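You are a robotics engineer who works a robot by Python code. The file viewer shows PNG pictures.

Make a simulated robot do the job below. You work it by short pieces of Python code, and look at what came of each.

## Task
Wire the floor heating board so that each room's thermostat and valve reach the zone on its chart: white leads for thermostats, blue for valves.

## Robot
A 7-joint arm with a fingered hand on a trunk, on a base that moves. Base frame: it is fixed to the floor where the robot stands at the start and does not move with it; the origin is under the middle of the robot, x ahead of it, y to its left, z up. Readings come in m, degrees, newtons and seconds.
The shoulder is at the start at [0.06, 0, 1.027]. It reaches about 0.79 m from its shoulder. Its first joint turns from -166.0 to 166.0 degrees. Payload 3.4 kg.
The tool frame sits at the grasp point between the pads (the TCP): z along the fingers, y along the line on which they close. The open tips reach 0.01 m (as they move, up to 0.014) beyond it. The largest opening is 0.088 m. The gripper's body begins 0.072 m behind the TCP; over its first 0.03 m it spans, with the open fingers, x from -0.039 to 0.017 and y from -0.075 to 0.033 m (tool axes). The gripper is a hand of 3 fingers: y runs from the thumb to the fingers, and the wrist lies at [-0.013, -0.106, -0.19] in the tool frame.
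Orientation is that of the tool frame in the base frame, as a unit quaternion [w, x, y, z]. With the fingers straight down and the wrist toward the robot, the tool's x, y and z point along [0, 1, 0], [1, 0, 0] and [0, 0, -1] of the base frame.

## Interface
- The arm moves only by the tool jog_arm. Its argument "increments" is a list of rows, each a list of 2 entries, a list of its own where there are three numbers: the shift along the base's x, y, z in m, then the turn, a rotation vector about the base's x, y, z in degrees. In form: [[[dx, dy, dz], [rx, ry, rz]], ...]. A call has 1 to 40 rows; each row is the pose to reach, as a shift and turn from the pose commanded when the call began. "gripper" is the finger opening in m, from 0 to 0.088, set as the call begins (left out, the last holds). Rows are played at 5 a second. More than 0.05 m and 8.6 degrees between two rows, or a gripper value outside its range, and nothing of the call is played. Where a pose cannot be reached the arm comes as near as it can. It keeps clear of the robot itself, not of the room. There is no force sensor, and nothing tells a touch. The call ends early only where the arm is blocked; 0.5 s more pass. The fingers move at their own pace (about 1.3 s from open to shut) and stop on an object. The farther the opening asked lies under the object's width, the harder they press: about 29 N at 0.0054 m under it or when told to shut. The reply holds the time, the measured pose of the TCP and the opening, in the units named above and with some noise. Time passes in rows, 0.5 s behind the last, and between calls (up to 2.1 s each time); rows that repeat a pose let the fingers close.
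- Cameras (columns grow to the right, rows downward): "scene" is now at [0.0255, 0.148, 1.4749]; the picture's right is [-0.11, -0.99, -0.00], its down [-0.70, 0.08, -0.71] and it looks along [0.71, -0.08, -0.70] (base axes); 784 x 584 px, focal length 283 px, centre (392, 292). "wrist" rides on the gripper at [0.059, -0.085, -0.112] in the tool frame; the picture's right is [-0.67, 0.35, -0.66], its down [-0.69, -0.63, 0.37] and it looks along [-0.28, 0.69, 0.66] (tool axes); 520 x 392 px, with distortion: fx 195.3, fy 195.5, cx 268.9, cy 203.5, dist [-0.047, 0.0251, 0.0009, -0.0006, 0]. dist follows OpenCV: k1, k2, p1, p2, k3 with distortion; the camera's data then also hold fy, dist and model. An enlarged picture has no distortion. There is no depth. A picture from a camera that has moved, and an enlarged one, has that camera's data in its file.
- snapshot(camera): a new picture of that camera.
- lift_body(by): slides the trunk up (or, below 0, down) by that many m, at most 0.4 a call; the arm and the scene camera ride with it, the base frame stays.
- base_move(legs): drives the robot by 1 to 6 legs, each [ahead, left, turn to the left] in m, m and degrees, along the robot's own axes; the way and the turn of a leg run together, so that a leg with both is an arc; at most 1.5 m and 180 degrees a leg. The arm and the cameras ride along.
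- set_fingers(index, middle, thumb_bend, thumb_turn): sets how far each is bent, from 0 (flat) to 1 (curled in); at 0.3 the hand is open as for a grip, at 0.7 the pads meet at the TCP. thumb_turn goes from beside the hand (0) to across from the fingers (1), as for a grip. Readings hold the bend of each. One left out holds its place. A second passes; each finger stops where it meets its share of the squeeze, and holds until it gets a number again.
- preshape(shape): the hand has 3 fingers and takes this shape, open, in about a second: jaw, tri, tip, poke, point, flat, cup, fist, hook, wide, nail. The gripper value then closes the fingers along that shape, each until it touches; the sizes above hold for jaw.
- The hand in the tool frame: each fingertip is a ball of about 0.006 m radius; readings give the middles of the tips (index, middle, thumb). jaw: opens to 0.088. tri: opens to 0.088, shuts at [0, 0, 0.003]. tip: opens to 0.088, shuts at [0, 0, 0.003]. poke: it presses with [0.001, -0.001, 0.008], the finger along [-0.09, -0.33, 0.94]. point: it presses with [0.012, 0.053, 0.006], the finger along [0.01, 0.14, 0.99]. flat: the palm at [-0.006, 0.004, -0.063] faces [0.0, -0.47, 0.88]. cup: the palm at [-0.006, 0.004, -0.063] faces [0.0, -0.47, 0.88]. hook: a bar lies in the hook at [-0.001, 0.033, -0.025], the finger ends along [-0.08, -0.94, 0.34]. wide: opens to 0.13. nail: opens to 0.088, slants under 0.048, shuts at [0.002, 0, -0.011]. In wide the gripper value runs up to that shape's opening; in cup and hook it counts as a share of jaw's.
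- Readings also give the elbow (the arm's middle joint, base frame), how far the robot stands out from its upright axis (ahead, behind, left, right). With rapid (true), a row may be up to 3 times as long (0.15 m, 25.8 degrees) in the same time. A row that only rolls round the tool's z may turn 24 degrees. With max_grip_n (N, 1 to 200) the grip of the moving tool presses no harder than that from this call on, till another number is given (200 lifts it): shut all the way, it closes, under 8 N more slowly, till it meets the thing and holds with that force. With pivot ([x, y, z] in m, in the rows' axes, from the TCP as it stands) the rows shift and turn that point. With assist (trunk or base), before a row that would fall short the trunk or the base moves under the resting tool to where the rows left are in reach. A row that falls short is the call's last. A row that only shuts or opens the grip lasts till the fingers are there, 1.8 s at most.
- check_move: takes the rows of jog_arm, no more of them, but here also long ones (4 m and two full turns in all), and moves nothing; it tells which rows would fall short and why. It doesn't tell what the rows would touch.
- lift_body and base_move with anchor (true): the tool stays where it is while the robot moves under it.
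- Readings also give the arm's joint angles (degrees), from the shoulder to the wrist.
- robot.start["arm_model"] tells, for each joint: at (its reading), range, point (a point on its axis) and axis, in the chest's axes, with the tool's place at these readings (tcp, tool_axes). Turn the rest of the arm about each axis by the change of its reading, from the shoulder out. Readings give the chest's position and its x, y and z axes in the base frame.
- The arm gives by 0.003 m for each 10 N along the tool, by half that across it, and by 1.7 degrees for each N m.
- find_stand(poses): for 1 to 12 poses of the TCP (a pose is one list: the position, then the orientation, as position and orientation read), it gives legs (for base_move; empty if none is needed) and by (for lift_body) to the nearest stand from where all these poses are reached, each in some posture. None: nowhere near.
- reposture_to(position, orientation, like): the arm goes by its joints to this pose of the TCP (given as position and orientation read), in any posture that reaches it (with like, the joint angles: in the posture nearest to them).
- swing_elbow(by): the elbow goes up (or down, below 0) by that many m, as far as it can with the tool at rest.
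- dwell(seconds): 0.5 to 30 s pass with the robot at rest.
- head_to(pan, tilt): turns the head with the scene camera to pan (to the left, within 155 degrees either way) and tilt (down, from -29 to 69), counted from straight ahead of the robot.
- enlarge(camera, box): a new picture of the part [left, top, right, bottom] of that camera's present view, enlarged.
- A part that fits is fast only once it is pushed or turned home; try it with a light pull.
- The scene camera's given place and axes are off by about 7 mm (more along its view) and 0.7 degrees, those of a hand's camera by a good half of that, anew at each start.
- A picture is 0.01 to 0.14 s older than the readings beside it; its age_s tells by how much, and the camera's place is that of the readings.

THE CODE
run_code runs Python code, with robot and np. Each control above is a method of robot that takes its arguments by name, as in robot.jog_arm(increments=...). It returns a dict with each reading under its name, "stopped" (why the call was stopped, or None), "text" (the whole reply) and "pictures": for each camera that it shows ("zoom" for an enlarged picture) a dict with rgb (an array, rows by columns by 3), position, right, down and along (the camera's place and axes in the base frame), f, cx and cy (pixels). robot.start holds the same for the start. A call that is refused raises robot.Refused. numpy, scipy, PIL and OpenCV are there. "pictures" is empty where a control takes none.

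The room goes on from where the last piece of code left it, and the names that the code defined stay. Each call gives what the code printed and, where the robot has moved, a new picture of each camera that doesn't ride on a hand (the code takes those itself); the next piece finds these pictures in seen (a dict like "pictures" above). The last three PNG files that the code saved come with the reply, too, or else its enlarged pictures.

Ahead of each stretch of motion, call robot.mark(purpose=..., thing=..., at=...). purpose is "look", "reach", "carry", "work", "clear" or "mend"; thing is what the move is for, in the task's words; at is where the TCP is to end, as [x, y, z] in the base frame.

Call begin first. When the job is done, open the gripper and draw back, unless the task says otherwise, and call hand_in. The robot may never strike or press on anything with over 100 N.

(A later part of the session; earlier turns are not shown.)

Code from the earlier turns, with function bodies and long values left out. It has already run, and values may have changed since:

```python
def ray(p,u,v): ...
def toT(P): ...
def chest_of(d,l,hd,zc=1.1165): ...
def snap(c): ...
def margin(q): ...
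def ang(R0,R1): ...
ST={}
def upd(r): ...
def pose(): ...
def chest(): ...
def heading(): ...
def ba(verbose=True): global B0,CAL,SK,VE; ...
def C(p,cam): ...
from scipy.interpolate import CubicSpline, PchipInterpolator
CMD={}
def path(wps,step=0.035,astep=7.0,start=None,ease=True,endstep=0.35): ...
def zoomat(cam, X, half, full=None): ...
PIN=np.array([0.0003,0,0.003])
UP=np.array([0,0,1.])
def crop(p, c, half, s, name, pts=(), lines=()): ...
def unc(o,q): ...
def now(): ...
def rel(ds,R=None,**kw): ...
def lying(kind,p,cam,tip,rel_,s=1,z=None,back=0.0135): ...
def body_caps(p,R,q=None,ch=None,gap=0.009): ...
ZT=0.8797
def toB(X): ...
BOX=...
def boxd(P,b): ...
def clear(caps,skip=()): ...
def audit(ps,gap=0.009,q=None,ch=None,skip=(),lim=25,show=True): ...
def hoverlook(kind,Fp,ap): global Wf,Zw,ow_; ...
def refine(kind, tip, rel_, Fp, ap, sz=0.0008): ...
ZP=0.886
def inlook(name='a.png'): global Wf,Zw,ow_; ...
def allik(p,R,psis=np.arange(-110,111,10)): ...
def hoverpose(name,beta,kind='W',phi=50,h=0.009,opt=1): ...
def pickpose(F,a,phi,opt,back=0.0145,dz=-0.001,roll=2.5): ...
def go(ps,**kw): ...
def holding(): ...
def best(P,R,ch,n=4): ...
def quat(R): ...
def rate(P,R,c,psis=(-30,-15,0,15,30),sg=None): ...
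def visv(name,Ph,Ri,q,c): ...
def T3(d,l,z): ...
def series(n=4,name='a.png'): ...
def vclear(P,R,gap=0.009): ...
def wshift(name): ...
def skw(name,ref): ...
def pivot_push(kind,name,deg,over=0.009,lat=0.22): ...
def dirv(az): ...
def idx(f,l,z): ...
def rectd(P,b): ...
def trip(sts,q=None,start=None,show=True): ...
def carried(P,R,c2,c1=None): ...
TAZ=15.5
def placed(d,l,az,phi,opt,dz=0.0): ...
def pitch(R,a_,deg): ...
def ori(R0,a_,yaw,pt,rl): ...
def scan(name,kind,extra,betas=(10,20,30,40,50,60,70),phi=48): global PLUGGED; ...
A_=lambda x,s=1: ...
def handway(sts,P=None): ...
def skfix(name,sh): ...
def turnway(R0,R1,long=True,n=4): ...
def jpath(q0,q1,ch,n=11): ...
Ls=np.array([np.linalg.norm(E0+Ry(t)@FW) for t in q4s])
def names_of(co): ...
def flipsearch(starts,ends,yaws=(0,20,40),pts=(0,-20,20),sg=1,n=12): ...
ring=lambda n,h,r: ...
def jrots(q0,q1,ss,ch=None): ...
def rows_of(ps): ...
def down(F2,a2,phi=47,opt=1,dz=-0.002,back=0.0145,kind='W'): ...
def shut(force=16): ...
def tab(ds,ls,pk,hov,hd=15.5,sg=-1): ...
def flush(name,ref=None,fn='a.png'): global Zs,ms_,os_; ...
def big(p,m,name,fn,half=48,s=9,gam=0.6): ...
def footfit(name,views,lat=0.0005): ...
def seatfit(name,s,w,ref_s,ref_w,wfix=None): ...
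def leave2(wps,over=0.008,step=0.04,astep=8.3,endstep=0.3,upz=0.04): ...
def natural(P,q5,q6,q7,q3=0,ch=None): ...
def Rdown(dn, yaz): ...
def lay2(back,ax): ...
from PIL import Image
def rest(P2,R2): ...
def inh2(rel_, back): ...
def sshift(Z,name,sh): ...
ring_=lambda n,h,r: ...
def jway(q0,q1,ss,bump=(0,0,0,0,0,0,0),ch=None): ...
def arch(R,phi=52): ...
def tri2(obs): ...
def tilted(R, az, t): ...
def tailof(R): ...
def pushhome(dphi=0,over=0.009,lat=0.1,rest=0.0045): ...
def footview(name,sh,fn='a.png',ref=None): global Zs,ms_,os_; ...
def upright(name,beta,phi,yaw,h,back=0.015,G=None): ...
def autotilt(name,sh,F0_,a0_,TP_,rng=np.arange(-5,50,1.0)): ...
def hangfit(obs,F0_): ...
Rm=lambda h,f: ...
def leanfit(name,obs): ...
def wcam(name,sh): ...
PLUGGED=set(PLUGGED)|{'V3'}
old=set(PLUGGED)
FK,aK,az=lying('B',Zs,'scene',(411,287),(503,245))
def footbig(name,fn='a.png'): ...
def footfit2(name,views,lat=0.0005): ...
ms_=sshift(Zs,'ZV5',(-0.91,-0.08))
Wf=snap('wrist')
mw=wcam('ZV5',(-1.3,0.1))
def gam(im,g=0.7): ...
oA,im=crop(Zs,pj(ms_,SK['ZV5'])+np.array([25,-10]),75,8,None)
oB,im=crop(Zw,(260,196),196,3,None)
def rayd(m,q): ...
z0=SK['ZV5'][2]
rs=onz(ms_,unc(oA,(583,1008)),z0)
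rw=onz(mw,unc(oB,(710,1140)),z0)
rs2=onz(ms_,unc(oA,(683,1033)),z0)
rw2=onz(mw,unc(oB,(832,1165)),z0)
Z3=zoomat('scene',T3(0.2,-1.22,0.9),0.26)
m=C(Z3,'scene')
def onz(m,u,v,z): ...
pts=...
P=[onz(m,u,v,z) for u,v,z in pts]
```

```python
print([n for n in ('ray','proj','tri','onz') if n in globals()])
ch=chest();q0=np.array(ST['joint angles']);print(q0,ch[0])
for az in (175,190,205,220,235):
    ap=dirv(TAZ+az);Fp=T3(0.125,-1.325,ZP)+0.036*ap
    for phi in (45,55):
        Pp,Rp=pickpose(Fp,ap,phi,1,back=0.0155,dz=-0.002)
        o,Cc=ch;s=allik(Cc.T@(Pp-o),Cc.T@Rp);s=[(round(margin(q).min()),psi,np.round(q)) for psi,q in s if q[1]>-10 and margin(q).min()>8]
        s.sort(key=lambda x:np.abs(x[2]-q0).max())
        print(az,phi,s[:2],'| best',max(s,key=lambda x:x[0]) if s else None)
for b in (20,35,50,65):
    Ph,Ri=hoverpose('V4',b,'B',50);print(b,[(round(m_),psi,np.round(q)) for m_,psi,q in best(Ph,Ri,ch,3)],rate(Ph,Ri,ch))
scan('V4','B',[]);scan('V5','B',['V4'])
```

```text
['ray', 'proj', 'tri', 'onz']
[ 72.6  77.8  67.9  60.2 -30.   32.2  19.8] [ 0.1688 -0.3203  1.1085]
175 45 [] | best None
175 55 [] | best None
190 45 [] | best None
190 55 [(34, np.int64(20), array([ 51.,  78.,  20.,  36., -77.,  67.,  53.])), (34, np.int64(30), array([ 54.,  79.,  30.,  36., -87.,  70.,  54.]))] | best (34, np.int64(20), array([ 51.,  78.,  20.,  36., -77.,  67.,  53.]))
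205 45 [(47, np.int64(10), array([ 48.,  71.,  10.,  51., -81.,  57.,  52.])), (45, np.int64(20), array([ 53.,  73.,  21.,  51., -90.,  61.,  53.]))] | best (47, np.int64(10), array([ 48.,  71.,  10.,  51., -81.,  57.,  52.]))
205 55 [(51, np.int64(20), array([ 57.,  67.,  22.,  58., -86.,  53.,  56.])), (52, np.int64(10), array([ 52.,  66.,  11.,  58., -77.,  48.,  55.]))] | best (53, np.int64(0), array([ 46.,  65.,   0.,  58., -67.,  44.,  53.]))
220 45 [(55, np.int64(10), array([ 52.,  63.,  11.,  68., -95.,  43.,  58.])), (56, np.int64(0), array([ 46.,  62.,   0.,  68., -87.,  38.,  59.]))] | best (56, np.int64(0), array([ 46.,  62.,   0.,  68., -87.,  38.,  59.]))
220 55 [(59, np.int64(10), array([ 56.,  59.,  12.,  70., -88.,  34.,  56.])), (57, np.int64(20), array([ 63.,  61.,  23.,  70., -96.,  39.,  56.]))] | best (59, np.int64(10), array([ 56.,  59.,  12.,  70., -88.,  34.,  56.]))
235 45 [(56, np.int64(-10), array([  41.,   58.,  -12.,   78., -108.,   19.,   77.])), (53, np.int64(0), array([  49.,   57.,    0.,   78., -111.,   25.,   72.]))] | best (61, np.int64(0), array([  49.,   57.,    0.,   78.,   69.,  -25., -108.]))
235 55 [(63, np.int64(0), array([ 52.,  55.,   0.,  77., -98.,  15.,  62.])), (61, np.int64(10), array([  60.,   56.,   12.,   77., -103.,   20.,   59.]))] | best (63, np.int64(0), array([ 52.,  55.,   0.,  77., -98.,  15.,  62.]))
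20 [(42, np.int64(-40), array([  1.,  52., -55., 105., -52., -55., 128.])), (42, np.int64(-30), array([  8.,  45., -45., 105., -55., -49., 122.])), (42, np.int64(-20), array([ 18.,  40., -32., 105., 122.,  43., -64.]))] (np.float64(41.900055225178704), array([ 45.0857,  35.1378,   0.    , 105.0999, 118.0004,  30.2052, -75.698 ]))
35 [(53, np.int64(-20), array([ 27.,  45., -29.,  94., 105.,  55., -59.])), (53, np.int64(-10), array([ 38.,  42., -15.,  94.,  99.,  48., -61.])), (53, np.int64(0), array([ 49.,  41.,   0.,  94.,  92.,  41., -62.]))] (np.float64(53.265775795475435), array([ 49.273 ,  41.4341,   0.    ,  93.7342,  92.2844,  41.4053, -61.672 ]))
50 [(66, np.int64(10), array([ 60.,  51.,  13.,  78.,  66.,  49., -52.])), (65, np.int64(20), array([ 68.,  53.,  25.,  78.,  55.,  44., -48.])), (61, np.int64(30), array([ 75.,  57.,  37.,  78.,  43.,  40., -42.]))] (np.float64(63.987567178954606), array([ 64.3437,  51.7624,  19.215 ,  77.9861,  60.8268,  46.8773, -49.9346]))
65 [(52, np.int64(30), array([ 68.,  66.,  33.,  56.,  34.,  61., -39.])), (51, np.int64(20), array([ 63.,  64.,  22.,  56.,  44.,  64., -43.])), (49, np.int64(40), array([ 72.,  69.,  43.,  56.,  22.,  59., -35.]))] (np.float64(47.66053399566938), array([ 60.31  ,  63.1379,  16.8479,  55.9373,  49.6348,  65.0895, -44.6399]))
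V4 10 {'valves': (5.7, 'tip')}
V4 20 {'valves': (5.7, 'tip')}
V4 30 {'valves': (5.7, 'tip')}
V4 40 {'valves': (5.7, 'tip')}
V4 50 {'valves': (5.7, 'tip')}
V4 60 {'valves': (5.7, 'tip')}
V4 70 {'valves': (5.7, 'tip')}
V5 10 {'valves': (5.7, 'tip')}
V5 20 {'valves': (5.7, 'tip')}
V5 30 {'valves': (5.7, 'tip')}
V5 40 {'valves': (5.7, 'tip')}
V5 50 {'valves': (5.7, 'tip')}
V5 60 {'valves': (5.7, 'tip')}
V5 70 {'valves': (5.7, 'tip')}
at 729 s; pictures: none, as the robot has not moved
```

```python
def onz(m,u,v,z):
    o,d=ray(m,u,v);return o+d*(z-o[2])/d[2]
Z4=zoomat('scene',FK,0.06);Image.fromarray(Z4['rgb']).save('a.png')
pk=[]
for az in (170,185,200):
    ap=dirv(TAZ+az);pk.append(pickpose(T3(0.125,-1.32,ZP)+0.036*ap,ap,52,1,back=0.0155,dz=-0.002))
pk+= [pickpose(FK,aK,ph,1,back=0.0155,dz=-0.002) for ph in (48,58)]
for sg in (1,-1):
    print('sg',sg);tab((-0.28,),(-0.81,-0.92,-1.0,-1.08,-1.16,-1.25),pk,[('V4',(25,40,55)),('V5',(25,40,55))],sg=sg)
```

```text
sg 1
-0.28 -0.81 [-99, -99, 49, 4, 12] V4 25:45/6/32 40:57/5/44 55:60/6/51 | V5 25:61/6/34 40:63/6/48 55:41/7/66
-0.28 -0.92 [35, 51, 61, 15, 21] V4 25:26/0/29 40:35/4/38 55:47/4/49 | V5 25:37/4/29 40:48/5/40 55:61/5/53
-0.28 -1.0 [38, 54, 51, 20, 24] V4 25:12/-48/41 40:23/3/34 55:33/3/43 | V5 25:23/-20/36 40:33/4/36 55:45/4/47
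-0.28 -1.08 [38, 49, 43, 24, 21] V4 25:2/-10/37 40:16/0/31 55:24/2/38 | V5 25:11/-45/38 40:23/2/32 55:33/3/41
-0.28 -1.16 [35, 45, 39, 21, 17] V4 25:13/-5/32 40:8/-25/38 55:19/1/33 | V5 25:6/-5/33 40:15/-6/36 55:24/3/36
-0.28 -1.25 [29, 39, 41, 16, 9] V4 25:19/-12/36 40:11/-3/34 55:14/-12/41 | V5 25:17/-7/32 40:3/-18/33 55:21/0/30
sg -1
-0.28 -0.81 [-99, -99, 45, -3, 4] V4 25:45/6/-32 40:50/5/-44 55:44/6/-59 | V5 25:47/6/-34 40:38/6/-48 55:31/7/-66
-0.28 -0.92 [32, 44, 55, 4, 7] V4 25:26/0/-29 40:35/4/-38 55:47/4/-49 | V5 25:37/4/-29 40:48/5/-40 55:49/5/-53
-0.28 -1.0 [33, 42, 51, 10, 12] V4 25:17/-14/-29 40:23/3/-34 55:33/3/-43 | V5 25:25/-4/-28 40:33/4/-36 55:45/4/-47
-0.28 -1.08 [28, 38, 43, 16, 14] V4 25:12/-10/-30 40:16/0/-31 55:24/2/-38 | V5 25:17/-17/-28 40:23/2/-32 55:33/3/-41
-0.28 -1.16 [22, 31, 39, 18, 21] V4 25:13/-5/-32 40:13/-12/-29 55:19/1/-33 | V5 25:14/-5/-29 40:17/-4/-30 55:24/3/-36
-0.28 -1.25 [19, 25, 32, 25, 21] V4 25:19/-12/-36 40:17/-3/-29 55:19/-4/-28 | V5 25:17/-7/-32 40:16/-13/-28 55:21/0/-30
at 729 s; pictures: a.png
```

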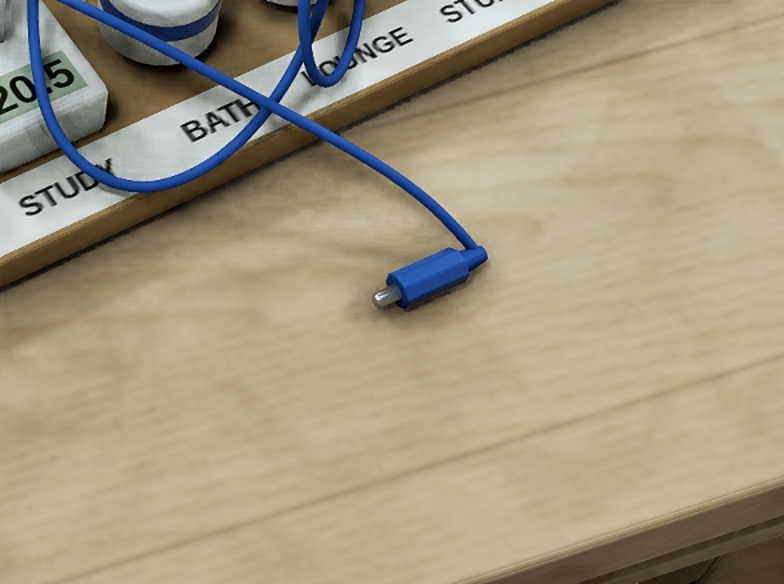

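```python
p,R=pose();q=np.array(ST['joint angles'])
for dl in (0,0.03,0.07,0.14):
    c2=chest_of(-0.28,-0.81-dl,15.5,ch[0][2]);pp=p+(c2[0]-chest_of(-0.28,-0.81,15.5,ch[0][2])[0])
    print(dl,{k:v for k,v in clear(body_caps(pp,R,q,c2,0.022)).items() if v[0]<40})
for d in (-0.28,-0.31):
  for l in (-0.92,-0.95,-0.98):
    c2=chest_of(d,l,15.5,ch[0][2])
    for ph in (50,58):
        Pp,Rp=pickpose(FK,aK,ph,1,back=0.0155,dz=-0.002);o,Cc=c2
        s=[(round(margin(q).min()),int(psi),np.round(q)) for psi,q in allik(Cc.T@(Pp-o),Cc.T@Rp) if q[1]>-10 and q[5]>0];s.sort(key=lambda x:-x[0]+0.1*abs(x[1]))
        print(d,l,ph,s[:1],{k:v for k,v in clear(body_caps(Pp,Rp,s[0][2],c2,0.022)).items() if v[0]<30})
tab((-0.28,-0.31),(-0.92,-0.95,-0.98),pk,[('V4',(35,45,55)),('V5',(35,45,55))],sg=1)
```

```text
0 {'ctl': (31.4, 'tip'), 'plugZV5': (19.4, 'tip')}
0.03 {'ctl': (35.3, 'tip'), 'plugZV5': (38.6, 'tip')}
0.07 {}
0.14 {}
-0.28 -0.92 50 [(16, 0, array([ 20.,  55.,   0.,  80.,   9.,  99., 136.]))] {'board': (21.5, 'cam'), 'valves': (-10.3, 'cam'), 'table': (-2.2, 'tip'), 'plugV3': (15.6, 'wrist')}
-0.28 -0.92 58 [(21, 0, array([ 18.,  51.,   0.,  84.,   6.,  94., 142.]))] {'valves': (0.3, 'cam'), 'table': (-2.1, 'tip'), 'plugV3': (22.7, 'wrist')}
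-0.28 -0.95 50 [(18, 0, array([ 17.,  53.,   0.,  83.,  12.,  97., 138.]))] {'board': (21.5, 'cam'), 'valves': (-10.3, 'cam'), 'table': (-2.2, 'tip'), 'plugV3': (15.6, 'wrist')}
-0.28 -0.95 58 [(23, 0, array([ 14.,  50.,   0.,  87.,   9.,  92., 144.]))] {'valves': (0.3, 'cam'), 'table': (-2.1, 'tip'), 'plugV3': (22.7, 'wrist')}
-0.28 -0.98 50 [(20, 0, array([ 13.,  52.,   0.,  86.,  15.,  95., 140.]))] {'board': (21.5, 'cam'), 'valves': (-10.3, 'cam'), 'table': (-2.2, 'tip'), 'plugV3': (15.6, 'wrist')}
-0.28 -0.98 58 [(24, 0, array([ 10.,  49.,   0.,  89.,  12.,  91., 146.]))] {'valves': (0.3, 'cam'), 'table': (-2.1, 'tip'), 'plugV3': (22.7, 'wrist')}
-0.31 -0.92 50 [(11, 0, array([ 19.,  61.,   0.,  69.,  10., 104., 137.]))] {'board': (21.5, 'cam'), 'valves': (-10.3, 'cam'), 'table': (-2.2, 'tip'), 'plugV3': (15.6, 'wrist')}
-0.31 -0.92 58 [(16, 0, array([ 17.,  57.,   0.,  73.,   7.,  99., 143.]))] {'valves': (0.3, 'cam'), 'table': (-2.1, 'tip'), 'plugV3': (22.7, 'wrist')}
-0.31 -0.95 50 [(13, 0, array([ 16.,  59.,   0.,  72.,  13., 102., 140.]))] {'board': (21.5, 'cam'), 'valves': (-10.3, 'cam'), 'table': (-2.2, 'tip'), 'plugV3': (15.6, 'wrist')}
-0.31 -0.95 58 [(18, 0, array([ 13.,  55.,   0.,  76.,  10.,  97., 145.]))] {'valves': (0.3, 'cam'), 'table': (-2.1, 'tip'), 'plugV3': (22.7, 'wrist')}
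-0.31 -0.98 50 [(15, 0, array([ 12.,  57.,   0.,  75.,  15., 100., 142.]))] {'board': (21.5, 'cam'), 'valves': (-10.3, 'cam'), 'table': (-2.2, 'tip'), 'plugV3': (15.6, 'wrist')}
-0.31 -0.98 58 [(19, 0, array([ 10.,  54.,   0.,  79.,  12.,  96., 148.]))] {'valves': (0.3, 'cam'), 'table': (-2.1, 'tip'), 'plugV3': (22.7, 'wrist')}
-0.28 -0.92 [35, 51, 61, 15, 21] V4 35:31/4/35 45:38/4/41 55:47/4/49 | V5 35:44/5/36 45:52/5/44 55:61/5/53
-0.28 -0.95 [37, 51, 59, 17, 22] V4 35:27/3/34 45:33/4/40 55:41/4/47 | V5 35:38/5/35 45:46/4/42 55:55/5/51
-0.28 -0.98 [38, 53, 54, 19, 24] V4 35:23/2/33 45:29/3/38 55:36/4/45 | V5 35:33/4/34 45:40/4/41 55:49/4/48
-0.31 -0.92 [22, 46, 58, 9, 16] V4 35:38/5/32 45:45/4/39 55:54/5/48 | V5 35:50/5/34 45:59/5/43 55:63/6/44
-0.31 -0.95 [29, 47, 60, 12, 18] V4 35:33/4/31 45:40/4/38 55:48/4/45 | V5 35:45/5/32 45:53/5/41 55:63/5/49
-0.31 -0.98 [31, 49, 60, 14, 19] V4 35:29/3/30 45:35/4/36 55:43/4/43 | V5 35:40/5/31 45:47/5/39 55:56/5/47
at 729 s; pictures: none, as the robot has not moved
```

```python
PLUGGED=old|{'V4'}
c2=chest_of(-0.28,-0.93,15.5,ch[0][2]);o,Cc=c2
for ph in (55,60,65,70):
  for roll in (2.5,-6,10):
    Pp,Rp=pickpose(FK,aK,ph,1,back=0.0155,dz=-0.002,roll=roll)
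    s=[(round(margin(q).min()),int(psi),np.round(q)) for psi,q in allik(Cc.T@(Pp-o),Cc.T@Rp) if q[1]>-10 and q[5]>0];s.sort(key=lambda x:-x[0]+0.1*abs(x[1]))
    print(ph,roll,s[:1],{k:v for k,v in clear(body_caps(Pp,Rp,s[0][2],c2,0.022)).items() if v[0]<30})
PLUGGED=set(old)
for ph in (60,65,70): print(ph);scan('V5','B',['V4'],betas=(30,45,60),phi=ph)
```

```text
55 2.5 [(20, 0, array([ 17.,  52.,   0.,  83.,   8.,  95., 140.]))] {'valves': (-5.1, 'cam'), 'table': (-2.1, 'tip'), 'plugV3': (19.5, 'wrist'), 'plugV4': (14.4, 'cam')}
55 -6 [(29, 0, array([ 19.,  46.,   0.,  92.,  10.,  86., 135.]))] {'valves': (12.2, 'cam'), 'table': (-3.9, 'tip'), 'plugV4': (24.3, 'cam')}
55 10 [(12, 0, array([ 16.,  58.,   0.,  76.,   7., 103., 144.]))] {'board': (19.3, 'cam'), 'valves': (-18.7, 'cam'), 'table': (-4.4, 'tip'), 'plugV3': (-0.7, 'wrist'), 'plugV4': (7.7, 'cam'), 'plugV2': (22.5, 'wrist')}
60 2.5 [(22, 0, array([ 16.,  50.,   0.,  86.,   6.,  93., 144.]))] {'valves': (4.1, 'cam'), 'table': (-2.1, 'tip'), 'plugV3': (24.1, 'cam'), 'plugV4': (17.0, 'cam')}
60 -6 [(32, 0, array([ 17.,  43.,   0.,  94.,   8.,  83., 139.]))] {'valves': (21.4, 'cam'), 'table': (-3.8, 'tip'), 'plugV4': (27.9, 'cam')}
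60 10 [(14, 0, array([ 15.,  56.,   0.,  78.,   5., 101., 148.]))] {'board': (28.6, 'finger'), 'valves': (-10.4, 'cam'), 'table': (-4.3, 'tip'), 'plugV3': (5.3, 'wrist'), 'plugV4': (9.7, 'cam'), 'plugV2': (16.7, 'wrist')}
65 2.5 [(24, 0, array([ 14.,  48.,   0.,  88.,   4.,  90., 148.]))] {'valves': (13.5, 'cam'), 'table': (-2.1, 'tip'), 'plugV3': (18.7, 'cam'), 'plugV4': (21.0, 'cam')}
65 -6 [(33, -10, array([  3.,  42., -15.,  96.,  14.,  82., 137.]))] {'table': (-3.8, 'tip')}
65 10 [(17, 0, array([ 13.,  54.,   0.,  80.,   3.,  98., 151.]))] {'board': (28.8, 'finger'), 'valves': (-0.6, 'cam'), 'table': (-4.3, 'tip'), 'plugV3': (11.7, 'cam'), 'plugV4': (13.7, 'cam'), 'plugV2': (12.4, 'wrist')}
70 2.5 [(26, -10, array([  2.,  47., -14.,  90.,  10.,  88., 146.]))] {'valves': (22.4, 'cam'), 'table': (-2.0, 'tip'), 'plugV3': (14.4, 'cam'), 'plugV4': (27.1, 'cam'), 'plugV2': (29.1, 'wrist')}
70 -6 [(34, -20, array([-10.,  44., -30.,  99.,  21.,  81., 135.]))] {'table': (-3.7, 'tip')}
70 10 [(18, -10, array([  2.,  53., -12.,  82.,   8.,  97., 149.]))] {'board': (29.0, 'finger'), 'valves': (8.4, 'cam'), 'table': (-4.3, 'tip'), 'plugV3': (4.4, 'cam'), 'plugV4': (19.3, 'cam'), 'plugV2': (9.9, 'wrist')}
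60
V5 30 {'valves': (5.6, 'tip')}
V5 45 {'valves': (5.6, 'tip')}
V5 60 {'valves': (5.6, 'tip')}
65
V5 30 {'valves': (3.9, 'mid')}
V5 45 {'valves': (5.1, 'mid')}
V5 60 {'valves': (5.6, 'tip')}
70
V5 30 {'valves': (1.4, 'mid')}
V5 45 {'valves': (2.5, 'mid')}
V5 60 {'valves': (3.3, 'mid')}
at 729 s; pictures: none, as the robot has not moved
```

```python
lg=trip([(-0.28,-0.93,15.5)])
p,R=pose();robot.mark(purpose='reach',thing='free plug of the blue KITCHEN lead',at=[float(v) for v in p+(T3(0,-0.93,0)-T3(0,-0.81,0))])
r=upd(robot.base_move(legs=lg));print(r['stopped'],r['position'],r['joint angles']);ch=chest();now();print(toT(ch[0]),heading())
Sf=snap('scene');Z3=zoomat('scene',T3(0.17,-1.28,0.89),0.18,Sf);Image.fromarray(Z3['rgb']).save('a.png')
```

```text
[[-0.0, -0.12, 0.043]] {'table1': 0.069, 'table2': 0.831, 'cupboard': 0.761, 'pole': 0.623}
None [0.88, -0.5623, 0.9712] [72.6, 77.9, 67.9, 60.1, -30.0, 32.2, 19.7]
[-0.2797 -0.9293] 15.574712288449419
at 730 s; pictures: scene, a.png
```

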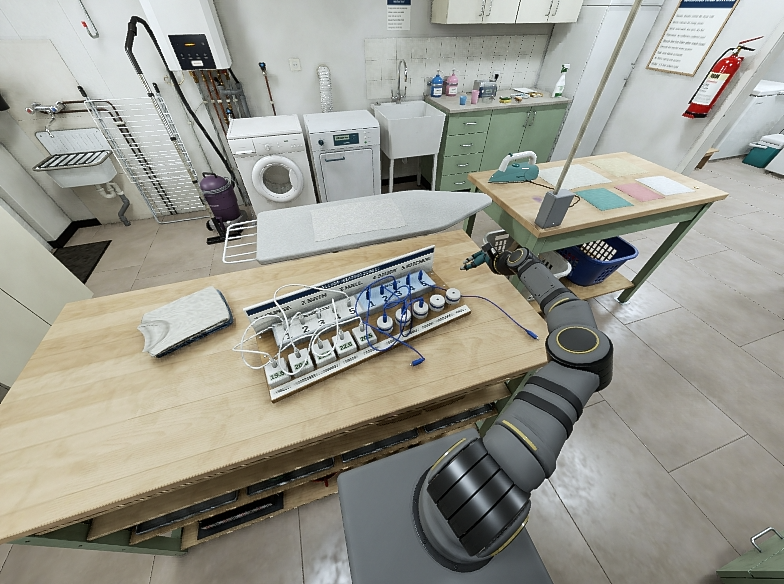

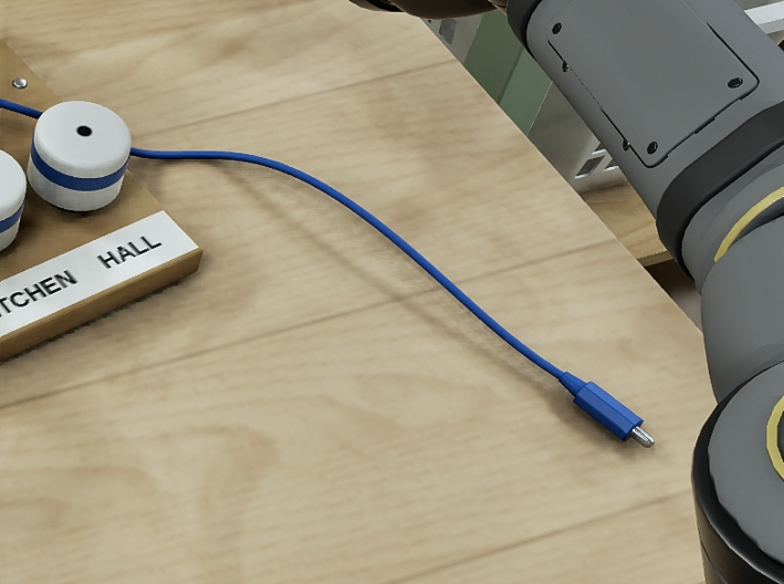

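```python
X=onz(C(Z3,'scene'),610,412,ZP);print(toT(X))
Z4=zoomat('scene',X,0.05,Sf);o4=crop(Z4,(392,292),110,4,'a.png')[0];print(o4)
```

```text
[ 0.0845 -1.336 ]
(282, 182, 4)
at 730 s; pictures: a.png
```

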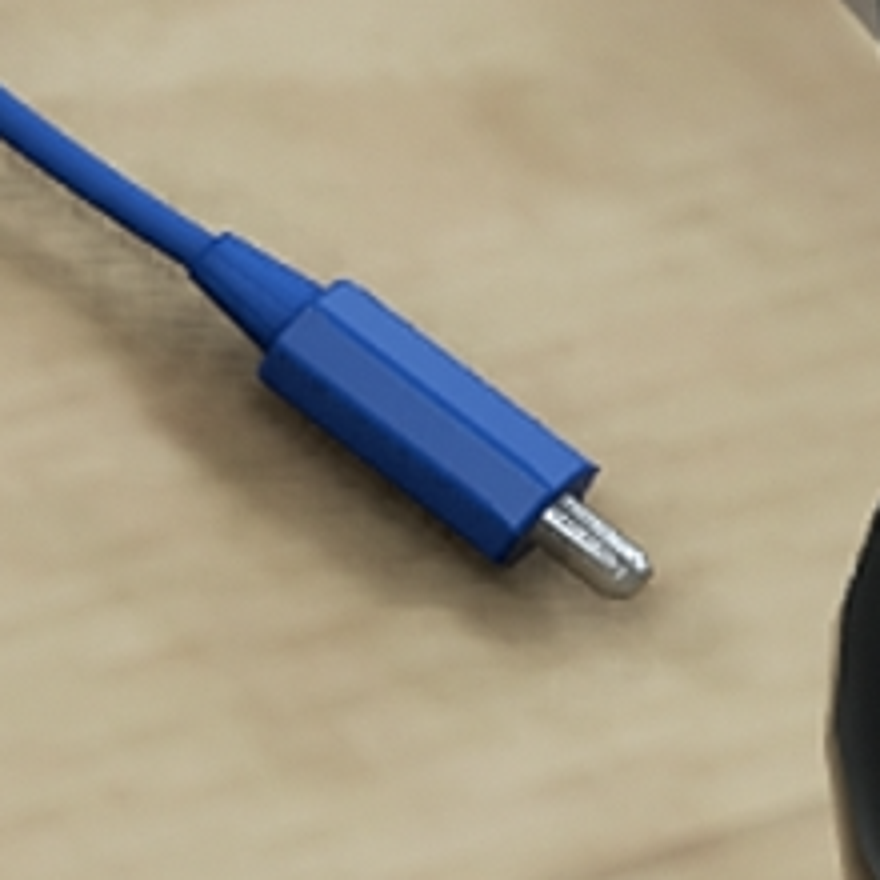

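```python
Fp,ap,az=lying('B',Z4,'scene',unc(o4,(622,568)),unc(o4,(208,254)));print('table az',az-TAZ)
q0=np.array(ST['joint angles'])
for phi in (46,50,54):
    Pp,Rp=pickpose(Fp,ap,phi,1,back=0.0155,dz=-0.002);mm,q1=rate(Pp,Rp,ch,sg=1);print(phi,mm,np.round(q1),{k:v for k,v in clear(body_caps(Pp,Rp,q1,ch,0.022)).items() if v[0]<30})
Pp,Rp=pickpose(Fp,ap,50,1,back=0.0155,dz=-0.002)
Ph=Pp+UP*0.03
p0=CMD['p'];print(toT(p0),ang(CMD['R'],Rp))
o,Cc=ch
for psi,q in allik(Cc.T@(Ph-o),Cc.T@Rp,np.array([0,10,20,30,40,50,60])):
    if q[5]>0 and q[1]>0: print(psi,np.round(q),round(margin(q).min()))
mm,q1=rate(Ph,Rp,ch,psis=(20,30),sg=1)
for p,R,q in jpath(q0,q1,ch,9): print(np.round(toT(p),3),round(p[2],3),np.round(R[:,2],2),{k:v for k,v in clear(body_caps(p,R,q,ch,0.022)).items() if v[0]<30})
```

```text
len 0.0430 (model 0.0425) az -145.9 face [ 0.6506 -0.7365  0.886 ] table [ 0.0728 -1.3399]
table az -161.39653950668577
46 59.71842022604287 [ 21.  56. -18.  83. -58.  51.  69.] {'board': (24.1, 'cam'), 'table': (-2.2, 'tip')}
50 59.38207110164453 [ 35.  52.   0.  86. -73.  56.  75.] {'table': (-2.2, 'tip')}
54 58.67395904890296 [ 36.  50.   0.  88. -73.  52.  77.] {'table': (-2.2, 'tip')}
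[ 0.3401 -1.2339] 92.23400048006238
0 [ 35.  48.   0.  87. -71.  57.  72.] 58
10 [ 45.  48.  13.  87. -79.  63.  74.] 52
20 [ 54.  51.  26.  87. -87.  69.  74.] 46
30 [ 62.  55.  38.  87. -95.  75.  74.] 40
40 [  68.   60.   48.   87. -103.   81.   73.] 34
50 [  73.   66.   57.   87. -110.   88.   71.] 27
60 [  77.   72.   65.   87. -118.   93.   69.] 22
[ 0.341 -1.233] 0.969 [ 0.26  0.71 -0.65] {}
[ 0.32  -1.211] 0.931 [ 0.1   0.64 -0.76] {'valves': (13.3, 'finger')}
[ 0.291 -1.202] 0.898 [-0.05  0.53 -0.84] {'board': (-1.2, 'tip'), 'valves': (-4.8, 'finger'), 'table': (5.4, 'tip')}
[ 0.256 -1.207] 0.874 [-0.18  0.4  -0.9 ] {'board': (-13.0, 'tip'), 'valves': (-8.1, 'finger'), 'table': (-20.9, 'tip')}
[ 0.22  -1.222] 0.859 [-0.3   0.25 -0.92] {'board': (-4.9, 'finger'), 'valves': (20.4, 'finger'), 'table': (-26.3, 'finger')}
[ 0.183 -1.246] 0.856 [-0.38  0.09 -0.92] {'board': (25.1, 'finger'), 'table': (-26.8, 'finger')}
[ 0.148 -1.274] 0.865 [-0.45 -0.07 -0.89] {'valves': (27.0, 'cam'), 'table': (-25.6, 'tip')}
[ 0.116 -1.305] 0.886 [-0.49 -0.24 -0.84] {'table': (-5.2, 'tip')}
[ 0.089 -1.335] 0.917 [-0.51 -0.39 -0.76] {'table': (28.1, 'tip')}
at 730 s; pictures: none, as the robot has not moved
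```

```python
mm,q1=rate(Ph,Rp,ch,psis=(10,),sg=1)
Rm=jrots(q0,q1,(0.35,0.72))
ps=path([(T3(0.265,-1.285,0.982),Rm[0]),(T3(0.15,-1.325,0.965),Rm[1]),(Ph,Rp)])
Q=audit(ps,gap=0.022)
robot.mark(purpose='reach',thing='free plug of the blue KITCHEN lead',at=[float(v) for v in Pp])
go(ps,gripper=0.022)
hoverlook('B',Fp,ap)
```

```text
rows 16 end q [ 42.  48.  10.  87. -77.  61.  73.] err 0.0000 margin 33 max dq 9 min|q6| 36 {}
t 734.2 rows 16 stop None pos [ 0.6653 -0.7257  0.9156] err mm [ 0.6  1.  -0.9] deg 0.2 gap 0.025 q [48.9, 49.5, 19.4, 86.9, -83.0, 65.8, 74.2]
at 734 s; pictures: scene, a.png
```

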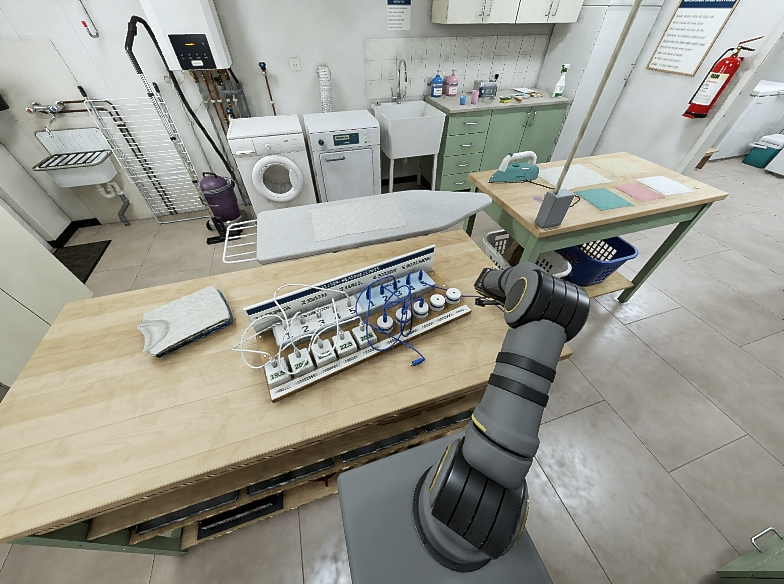

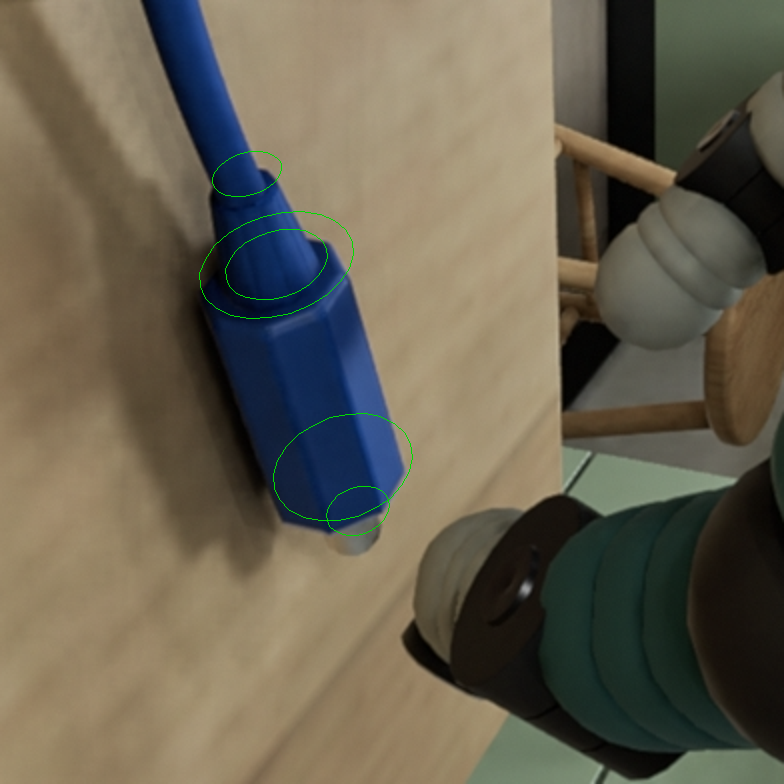

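```python
F2,a2=refine('B',(353,527),(243,190),Fp,ap)
now();Pp,Rp=pickpose(F2,a2,50,1,back=0.0155,dz=-0.002);Pp[2]=np.clip(Pp[2],0.8845,0.8875);print(Pp,CMD['p'])
go(path([(Pp+UP*0.012,Rp),(Pp,Rp)],step=0.012))
rel([(0,0,0)]*3,gripper=0.0,max_grip_n=13);holding()
robot.mark(purpose='carry',thing='blue KITCHEN lead plug to the KITCHEN valve',at=[float(v) for v in SK['V4']+UP*0.03])
rel([(0,0,0.003),(0,0,0.01),(0,0,0.02)]);print(holding());inlook('a.png')
```

```text
shift mm [-1.4148  0.5844 -0.0715] daz -0.4 res [ 0.1 -0.2 -0.  -0.  -1.2  0.5 -0.1 -0.2]
[ 0.6634 -0.7262  0.8864] [ 0.6631 -0.7246  0.9155]
t 735.5 rows 4 stop None pos [ 0.665  -0.7256  0.8894] err mm [1.6 0.6 3. ] deg 0.2 gap 0.0256 q [47.7, 53.8, 17.8, 84.7, -84.1, 65.1, 76.6]
t 737.1 rows 3 stop None pos [ 0.6644 -0.7303  0.8943] err mm [ 1.  -4.1  7.9] deg 0.7 gap 0.0086 q [47.8, 53.5, 17.6, 84.7, -84.4, 65.3, 76.7]
tips apart 0.0168 [0.0056 0.0066 0.0028] [-0.0018 -0.0102  0.0022]
t 738.5 rows 3 stop None pos [ 0.6643 -0.7276  0.9071] err mm [ 0.9 -1.4  0.7] deg 0.3 gap 0.0058 q [48.0, 51.1, 18.1, 85.8, -82.9, 65.3, 74.9]
tips apart 0.0214 [0.0019 0.0085 0.0032] [-0.0031 -0.0129  0.0028]
True
at 739 s; pictures: scene, a.png
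```

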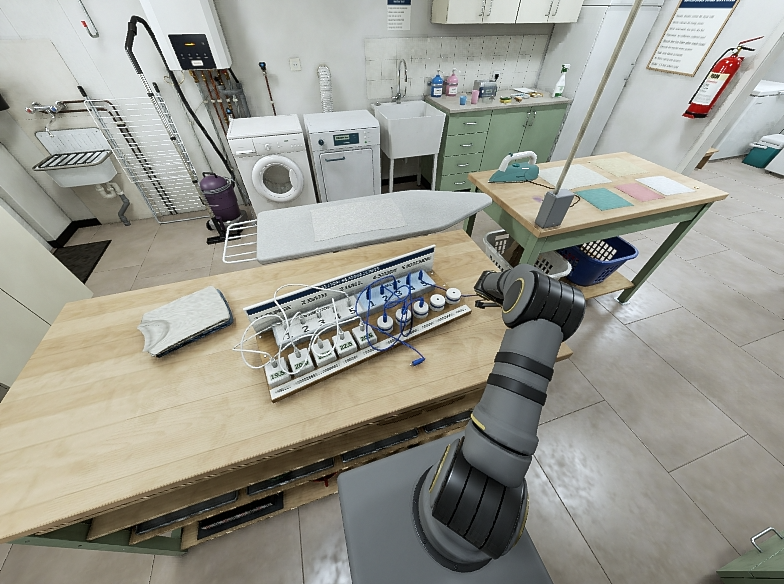

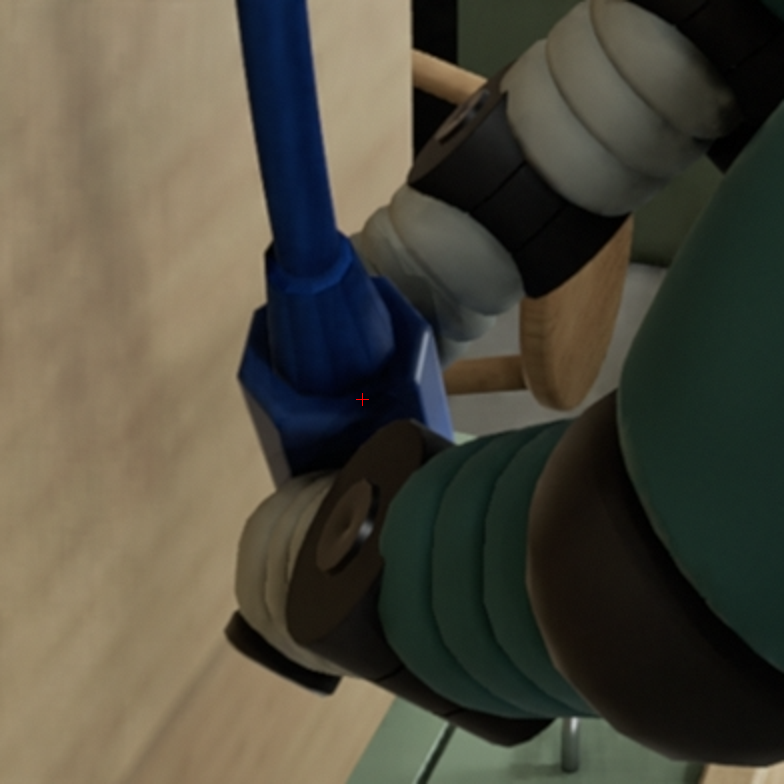

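```python
x=inh2((308,262),(333,352))
ST['fingertips']=[[0.003,0.0085,0.003],ST['fingertips'][1],[0.0,-0.011,0.0028]];x=inh2((308,262),(333,352));print(PIN)
Wf=snap('wrist');Image.fromarray(Wf['rgb']).resize((1040,784)).save('b.png')
Z3=zoomat('scene',T3(0.25,-1.13,0.93),0.17);Image.fromarray(Z3['rgb']).save('a.png')
```

```text
phi 47.0 yaw 9.3 pinch behind face 0.0162 off -0.0002 y -0.0001 [-0.2 -0.1 -0.   0.   0.1 -0. ]
phi 47.4 yaw 8.4 pinch behind face 0.0201 off 0.0002 y 0.0000 [ 0.2  0.1  0.  -0.  -0.   0. ]
[0.0003 0.     0.003 ]
at 739 s; pictures: b.png, a.png
```

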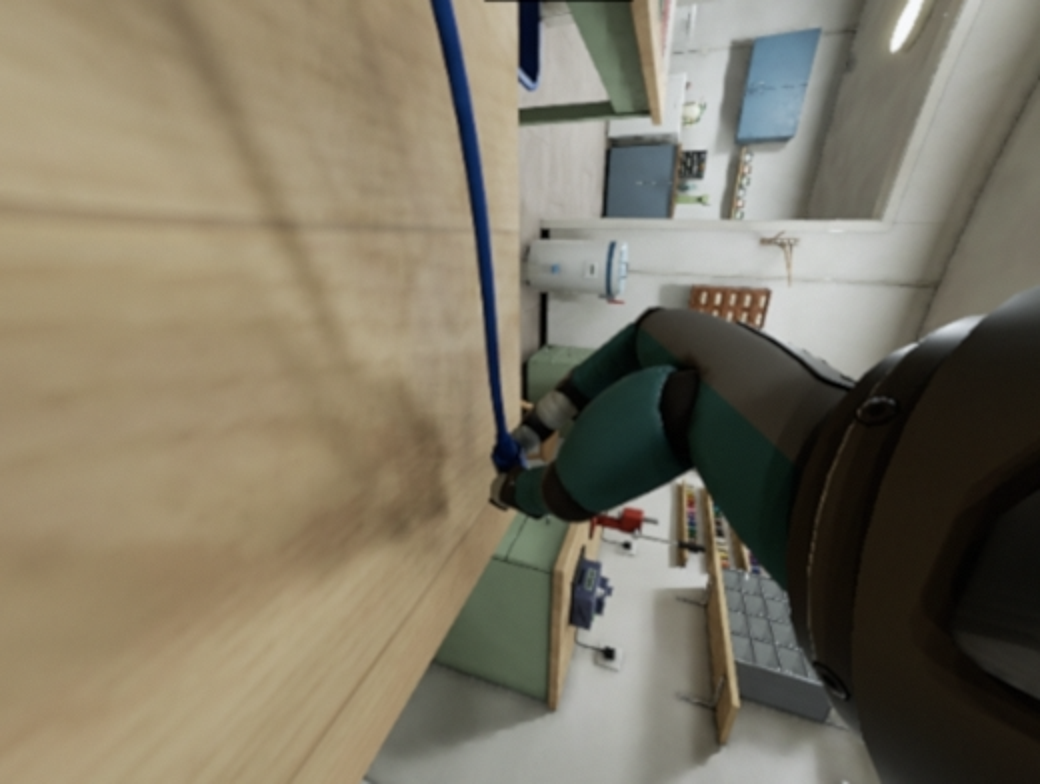

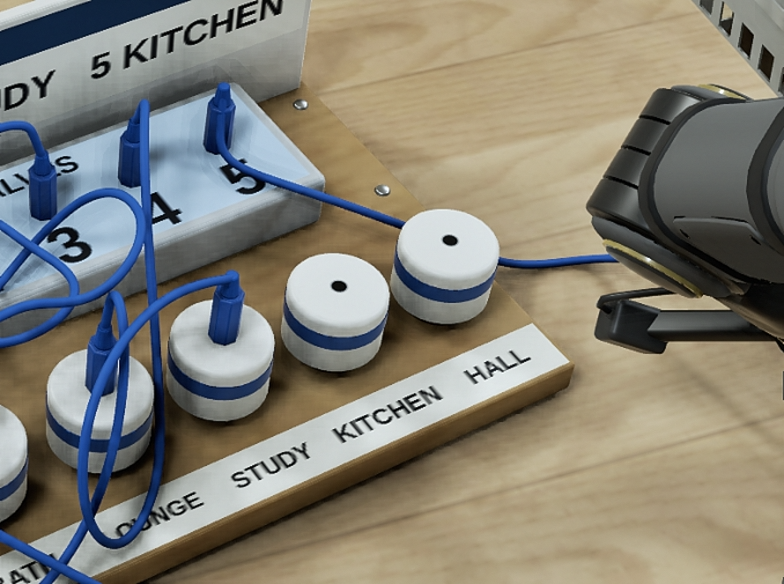

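```python
import types,time
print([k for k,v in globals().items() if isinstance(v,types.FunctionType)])
q0=np.array(ST['joint angles']);aH=np.array([-np.sin(np.radians(47))*np.cos(np.radians(6)),np.sin(np.radians(6)),np.cos(np.radians(47))*np.cos(np.radians(6))])
Ph,Ri=upright('V4',45,48,5,0.012,0.016)
o,Cc=ch
for psi,q in allik(Cc.T@(Ph-o),Cc.T@Ri,np.array([-10,0,10,20,30,40,50,60])):
    if q[5]>0 and q[1]>0: print(psi,np.round(q),round(margin(q).min()),round(visv('V4',Ph,Ri,q,ch)))
mm,q1=rate(Ph,Ri,ch,psis=(20,),sg=1)
for p,R,q in jpath(q0,q1,ch,11):
    t_=-R@aH;print(np.round(toT(p),3),round(p[2],3),'tail az %.0f tilt %.0f'%((np.degrees(np.arctan2(t_[1],t_[0]))-TAZ+180)%360-180,np.degrees(np.arccos(t_[2]))),np.round(q))
print({k:v for k,v in BOX.items()})
```

```text
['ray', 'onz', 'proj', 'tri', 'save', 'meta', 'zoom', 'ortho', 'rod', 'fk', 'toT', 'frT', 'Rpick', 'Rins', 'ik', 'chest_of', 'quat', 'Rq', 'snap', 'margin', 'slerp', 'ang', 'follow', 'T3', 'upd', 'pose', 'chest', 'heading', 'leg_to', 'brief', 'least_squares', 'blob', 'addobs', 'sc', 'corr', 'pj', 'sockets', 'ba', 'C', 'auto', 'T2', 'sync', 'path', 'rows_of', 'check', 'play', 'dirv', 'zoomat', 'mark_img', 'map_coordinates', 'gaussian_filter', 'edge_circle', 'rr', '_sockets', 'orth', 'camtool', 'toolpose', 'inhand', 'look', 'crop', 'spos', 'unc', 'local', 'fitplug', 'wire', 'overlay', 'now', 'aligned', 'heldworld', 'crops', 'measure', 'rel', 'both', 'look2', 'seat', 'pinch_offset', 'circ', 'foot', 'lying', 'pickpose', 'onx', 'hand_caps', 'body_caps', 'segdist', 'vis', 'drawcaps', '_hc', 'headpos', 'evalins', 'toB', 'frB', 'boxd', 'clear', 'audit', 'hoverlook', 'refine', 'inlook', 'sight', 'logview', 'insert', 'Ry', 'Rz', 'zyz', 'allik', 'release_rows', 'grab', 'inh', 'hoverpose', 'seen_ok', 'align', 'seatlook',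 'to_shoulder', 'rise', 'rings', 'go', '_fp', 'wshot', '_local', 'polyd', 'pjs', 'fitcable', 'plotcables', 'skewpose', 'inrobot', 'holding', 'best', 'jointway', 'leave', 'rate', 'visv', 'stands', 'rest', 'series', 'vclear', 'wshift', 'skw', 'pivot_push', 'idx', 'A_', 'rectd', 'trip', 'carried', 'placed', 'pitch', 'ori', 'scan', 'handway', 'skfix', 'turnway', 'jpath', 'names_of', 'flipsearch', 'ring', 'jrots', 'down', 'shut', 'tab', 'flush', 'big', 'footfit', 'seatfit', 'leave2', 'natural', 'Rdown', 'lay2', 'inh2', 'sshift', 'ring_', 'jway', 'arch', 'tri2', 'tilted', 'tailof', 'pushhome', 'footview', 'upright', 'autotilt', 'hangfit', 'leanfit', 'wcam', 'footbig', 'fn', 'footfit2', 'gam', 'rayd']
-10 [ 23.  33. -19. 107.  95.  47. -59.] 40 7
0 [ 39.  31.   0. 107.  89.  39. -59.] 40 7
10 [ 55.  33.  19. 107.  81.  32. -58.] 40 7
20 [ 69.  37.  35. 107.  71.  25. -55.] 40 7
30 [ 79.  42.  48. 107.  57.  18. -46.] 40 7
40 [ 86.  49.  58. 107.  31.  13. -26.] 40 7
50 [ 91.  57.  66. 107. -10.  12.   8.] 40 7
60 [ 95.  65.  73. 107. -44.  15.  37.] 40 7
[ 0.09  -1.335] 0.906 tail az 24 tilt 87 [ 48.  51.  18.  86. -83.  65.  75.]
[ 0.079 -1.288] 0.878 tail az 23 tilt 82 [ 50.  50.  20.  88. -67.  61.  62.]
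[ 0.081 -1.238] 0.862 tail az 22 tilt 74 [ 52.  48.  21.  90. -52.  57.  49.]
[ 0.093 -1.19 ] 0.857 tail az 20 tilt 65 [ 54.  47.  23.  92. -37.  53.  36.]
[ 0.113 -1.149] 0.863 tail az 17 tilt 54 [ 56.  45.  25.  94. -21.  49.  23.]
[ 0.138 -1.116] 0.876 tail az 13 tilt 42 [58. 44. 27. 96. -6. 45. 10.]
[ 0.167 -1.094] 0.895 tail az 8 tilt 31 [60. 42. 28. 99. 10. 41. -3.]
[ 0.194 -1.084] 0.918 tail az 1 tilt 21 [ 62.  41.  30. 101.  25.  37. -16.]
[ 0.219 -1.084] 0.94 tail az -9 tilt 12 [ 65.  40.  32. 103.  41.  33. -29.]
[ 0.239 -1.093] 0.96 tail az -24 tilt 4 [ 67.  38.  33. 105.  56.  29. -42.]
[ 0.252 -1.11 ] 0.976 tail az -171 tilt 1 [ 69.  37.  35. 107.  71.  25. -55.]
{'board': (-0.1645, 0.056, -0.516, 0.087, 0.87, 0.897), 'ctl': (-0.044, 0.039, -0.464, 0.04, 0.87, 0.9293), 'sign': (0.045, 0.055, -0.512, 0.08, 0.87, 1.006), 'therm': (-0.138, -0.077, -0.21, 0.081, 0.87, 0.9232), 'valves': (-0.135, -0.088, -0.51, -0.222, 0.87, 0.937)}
at 739 s; pictures: none, as the robot has not moved
```

```python
import scipy.linalg as sla
def sdf_all(X,extra=()):
    PB=toB(X);D=[X[:,2]-ZT]
    for k in('board','ctl','sign','therm'): D.append(boxd(PB,BOX[k]))
    for n in('V1','V2','V3','V4','V5'):
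        d=X-SK[n];rr_=np.hypot(d[:,0],d[:,1])-0.0205;zz=d[:,2]+0.003
        D.append(np.minimum(np.maximum(rr_,zz),0)+np.hypot(np.maximum(rr_,0),np.maximum(zz,0))-0.003)
    for n in PLG:
        d=X-SK[n];h=np.clip(d[:,2],0,0.03);D.append(np.linalg.norm(d-np.outer(h,UP),axis=1)-0.006)
    for a_,b_,r_ in extra:
        e=b_-a_;t=np.clip((X-a_)@e/max(e@e,1e-12),0,1);D.append(np.linalg.norm(X-a_-np.outer(t,e),axis=1)-r_)
    return np.min(D,axis=0)
def resample(P,N):
    P=np.array(P);s=np.r_[0,np.cumsum(np.linalg.norm(np.diff(P,axis=0),axis=1))];f=PchipInterpolator(s,P);Q=f(np.linspace(0,s[-1],400));s=np.r_[0,np.cumsum(np.linalg.norm(np.diff(Q,axis=0),axis=1))]
    return np.c_[[np.interp(np.linspace(0,s[-1],N+1),s,Q[:,i]) for i in range(3)]].T,s[-1]
def cstep(X,L,fix,lam=0.07,mu=0.6,extra=(),it=25,r=0.002):
    N=len(X)-1;l=L/N;n=3*(N+1);EI=lam**3;ks=3e3*1.0;kc=60.
    D2=np.zeros((N-1,N+1));i=np.arange(N-1);D2[i,i]=1;D2[i,i+1]=-2;D2[i,i+2]=1;Kb=EI/l**3*D2.T@D2;KB=np.kron(Kb,np.eye(3))
    X0=X.copy();X=X.copy()
    for _ in range(it):
        g=Kb@X;g[:,2]+=l;H=KB.copy();e=np.diff(X,axis=0);le=np.linalg.norm(e,axis=1);t=e/le[:,None];f=ks*(le-l);g[1:]+=f[:,None]*t;g[:-1]-=f[:,None]*t
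        TT=t[:,:,None]*t[:,None,:];K=ks*TT+(np.maximum(f,0)/le)[:,None,None]*(np.eye(3)-TT);H4=H.reshape(N+1,3,N+1,3);j=np.arange(N)
        H4[j,:,j,:]+=K;H4[j+1,:,j+1,:]+=K;H4[j,:,j+1,:]-=K;H4[j+1,:,j,:]-=K
        d=sdf_all(np.r_[X,X+[1e-5,0,0],X+[0,1e-5,0],X+[0,0,1e-5]],extra).reshape(4,-1);nn=((d[1:]-d[0])/1e-5).T;pen=np.maximum(r-d[0],0);pen[:4]=0
        for k in np.nonzero(pen>0)[0]:
            v=nn[k];g[k]-=kc*pen[k]*v;Pn=np.eye(3)-np.outer(v,v);u=Pn@(X[k]-X0[k]);c=mu*min(kc*pen[k],8*l)/np.sqrt(u@u+1e-4**2);g[k]+=c*u;H4[k,:,k,:]+=kc*np.outer(v,v)+c*Pn
        for k,p in fix.items(): g[k]+=1e4*(X[k]-p);H4[k,:,k,:]+=1e4*np.eye(3)
        dx=-np.linalg.solve(H+np.eye(n)*0.5,g.ravel()).reshape(-1,3);m_=np.abs(dx).max();X+=dx*min(1,0.002/m_)
    return X
def tailpose(p,R,aH_,back=0.016): 
    a_=R@aH_;return p+R@PIN-a_*(0.036-back),-a_
PLG=['V1','V2','V3','ZV1','ZV2','ZV3','ZV4']
tp,td=tailpose(CMD['p'],CMD['R'],aH)
P=[SK['ZV5']+UP*0.031,T3(0.353,-1.088,0.945),T3(0.346,-1.09,0.934),T3(0.33,-1.102,0.932),T3(0.317,-1.128,0.925),T3(0.308,-1.171,0.905),T3(0.285,-1.212,0.9),T3(0.25,-1.255,0.905),T3(0.2,-1.292,0.912),T3(0.15,-1.315,0.91),tp]
X,Lc=resample(P,60);print(Lc)
def fixof(tp,td,L,N=60): return {0:SK['ZV5']+UP*0.031,N:tp,N-1:tp+td*L/N}
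t0=time.time()
for lam in (0.05,0.07,0.1):
    Y=X.copy()
    for k in range(6): Y=cstep(Y,Lc,fixof(tp,td,Lc),lam)
    print(lam,np.round(np.c_[toT(Y),Y[:,2]][::6],3).tolist())
print(time.time()-t0)
```

```text
0.39844441191266505
0.05 [[0.36, -1.093, 0.96], [0.329, -1.102, 0.937], [0.309, -1.126, 0.915], [0.302, -1.163, 0.902], [0.294, -1.201, 0.894], [0.275, -1.234, 0.884], [0.246, -1.261, 0.881], [0.212, -1.282, 0.882], [0.176, -1.298, 0.886], [0.14, -1.311, 0.898], [0.105, -1.326, 0.905]]
0.07 [[0.36, -1.093, 0.96], [0.33, -1.103, 0.937], [0.308, -1.127, 0.916], [0.3, -1.163, 0.903], [0.292, -1.201, 0.893], [0.275, -1.235, 0.885], [0.246, -1.262, 0.881], [0.213, -1.283, 0.882], [0.177, -1.298, 0.889], [0.141, -1.311, 0.9], [0.105, -1.326, 0.905]]
0.1 [[0.36, -1.093, 0.96], [0.333, -1.111, 0.938], [0.312, -1.137, 0.918], [0.3, -1.17, 0.902], [0.29, -1.206, 0.891], [0.273, -1.241, 0.883], [0.248, -1.27, 0.881], [0.215, -1.291, 0.885], [0.179, -1.304, 0.893], [0.142, -1.313, 0.902], [0.105, -1.326, 0.905]]
0.6326415538787842
at 739 s; pictures: none, as the robot has not moved
```

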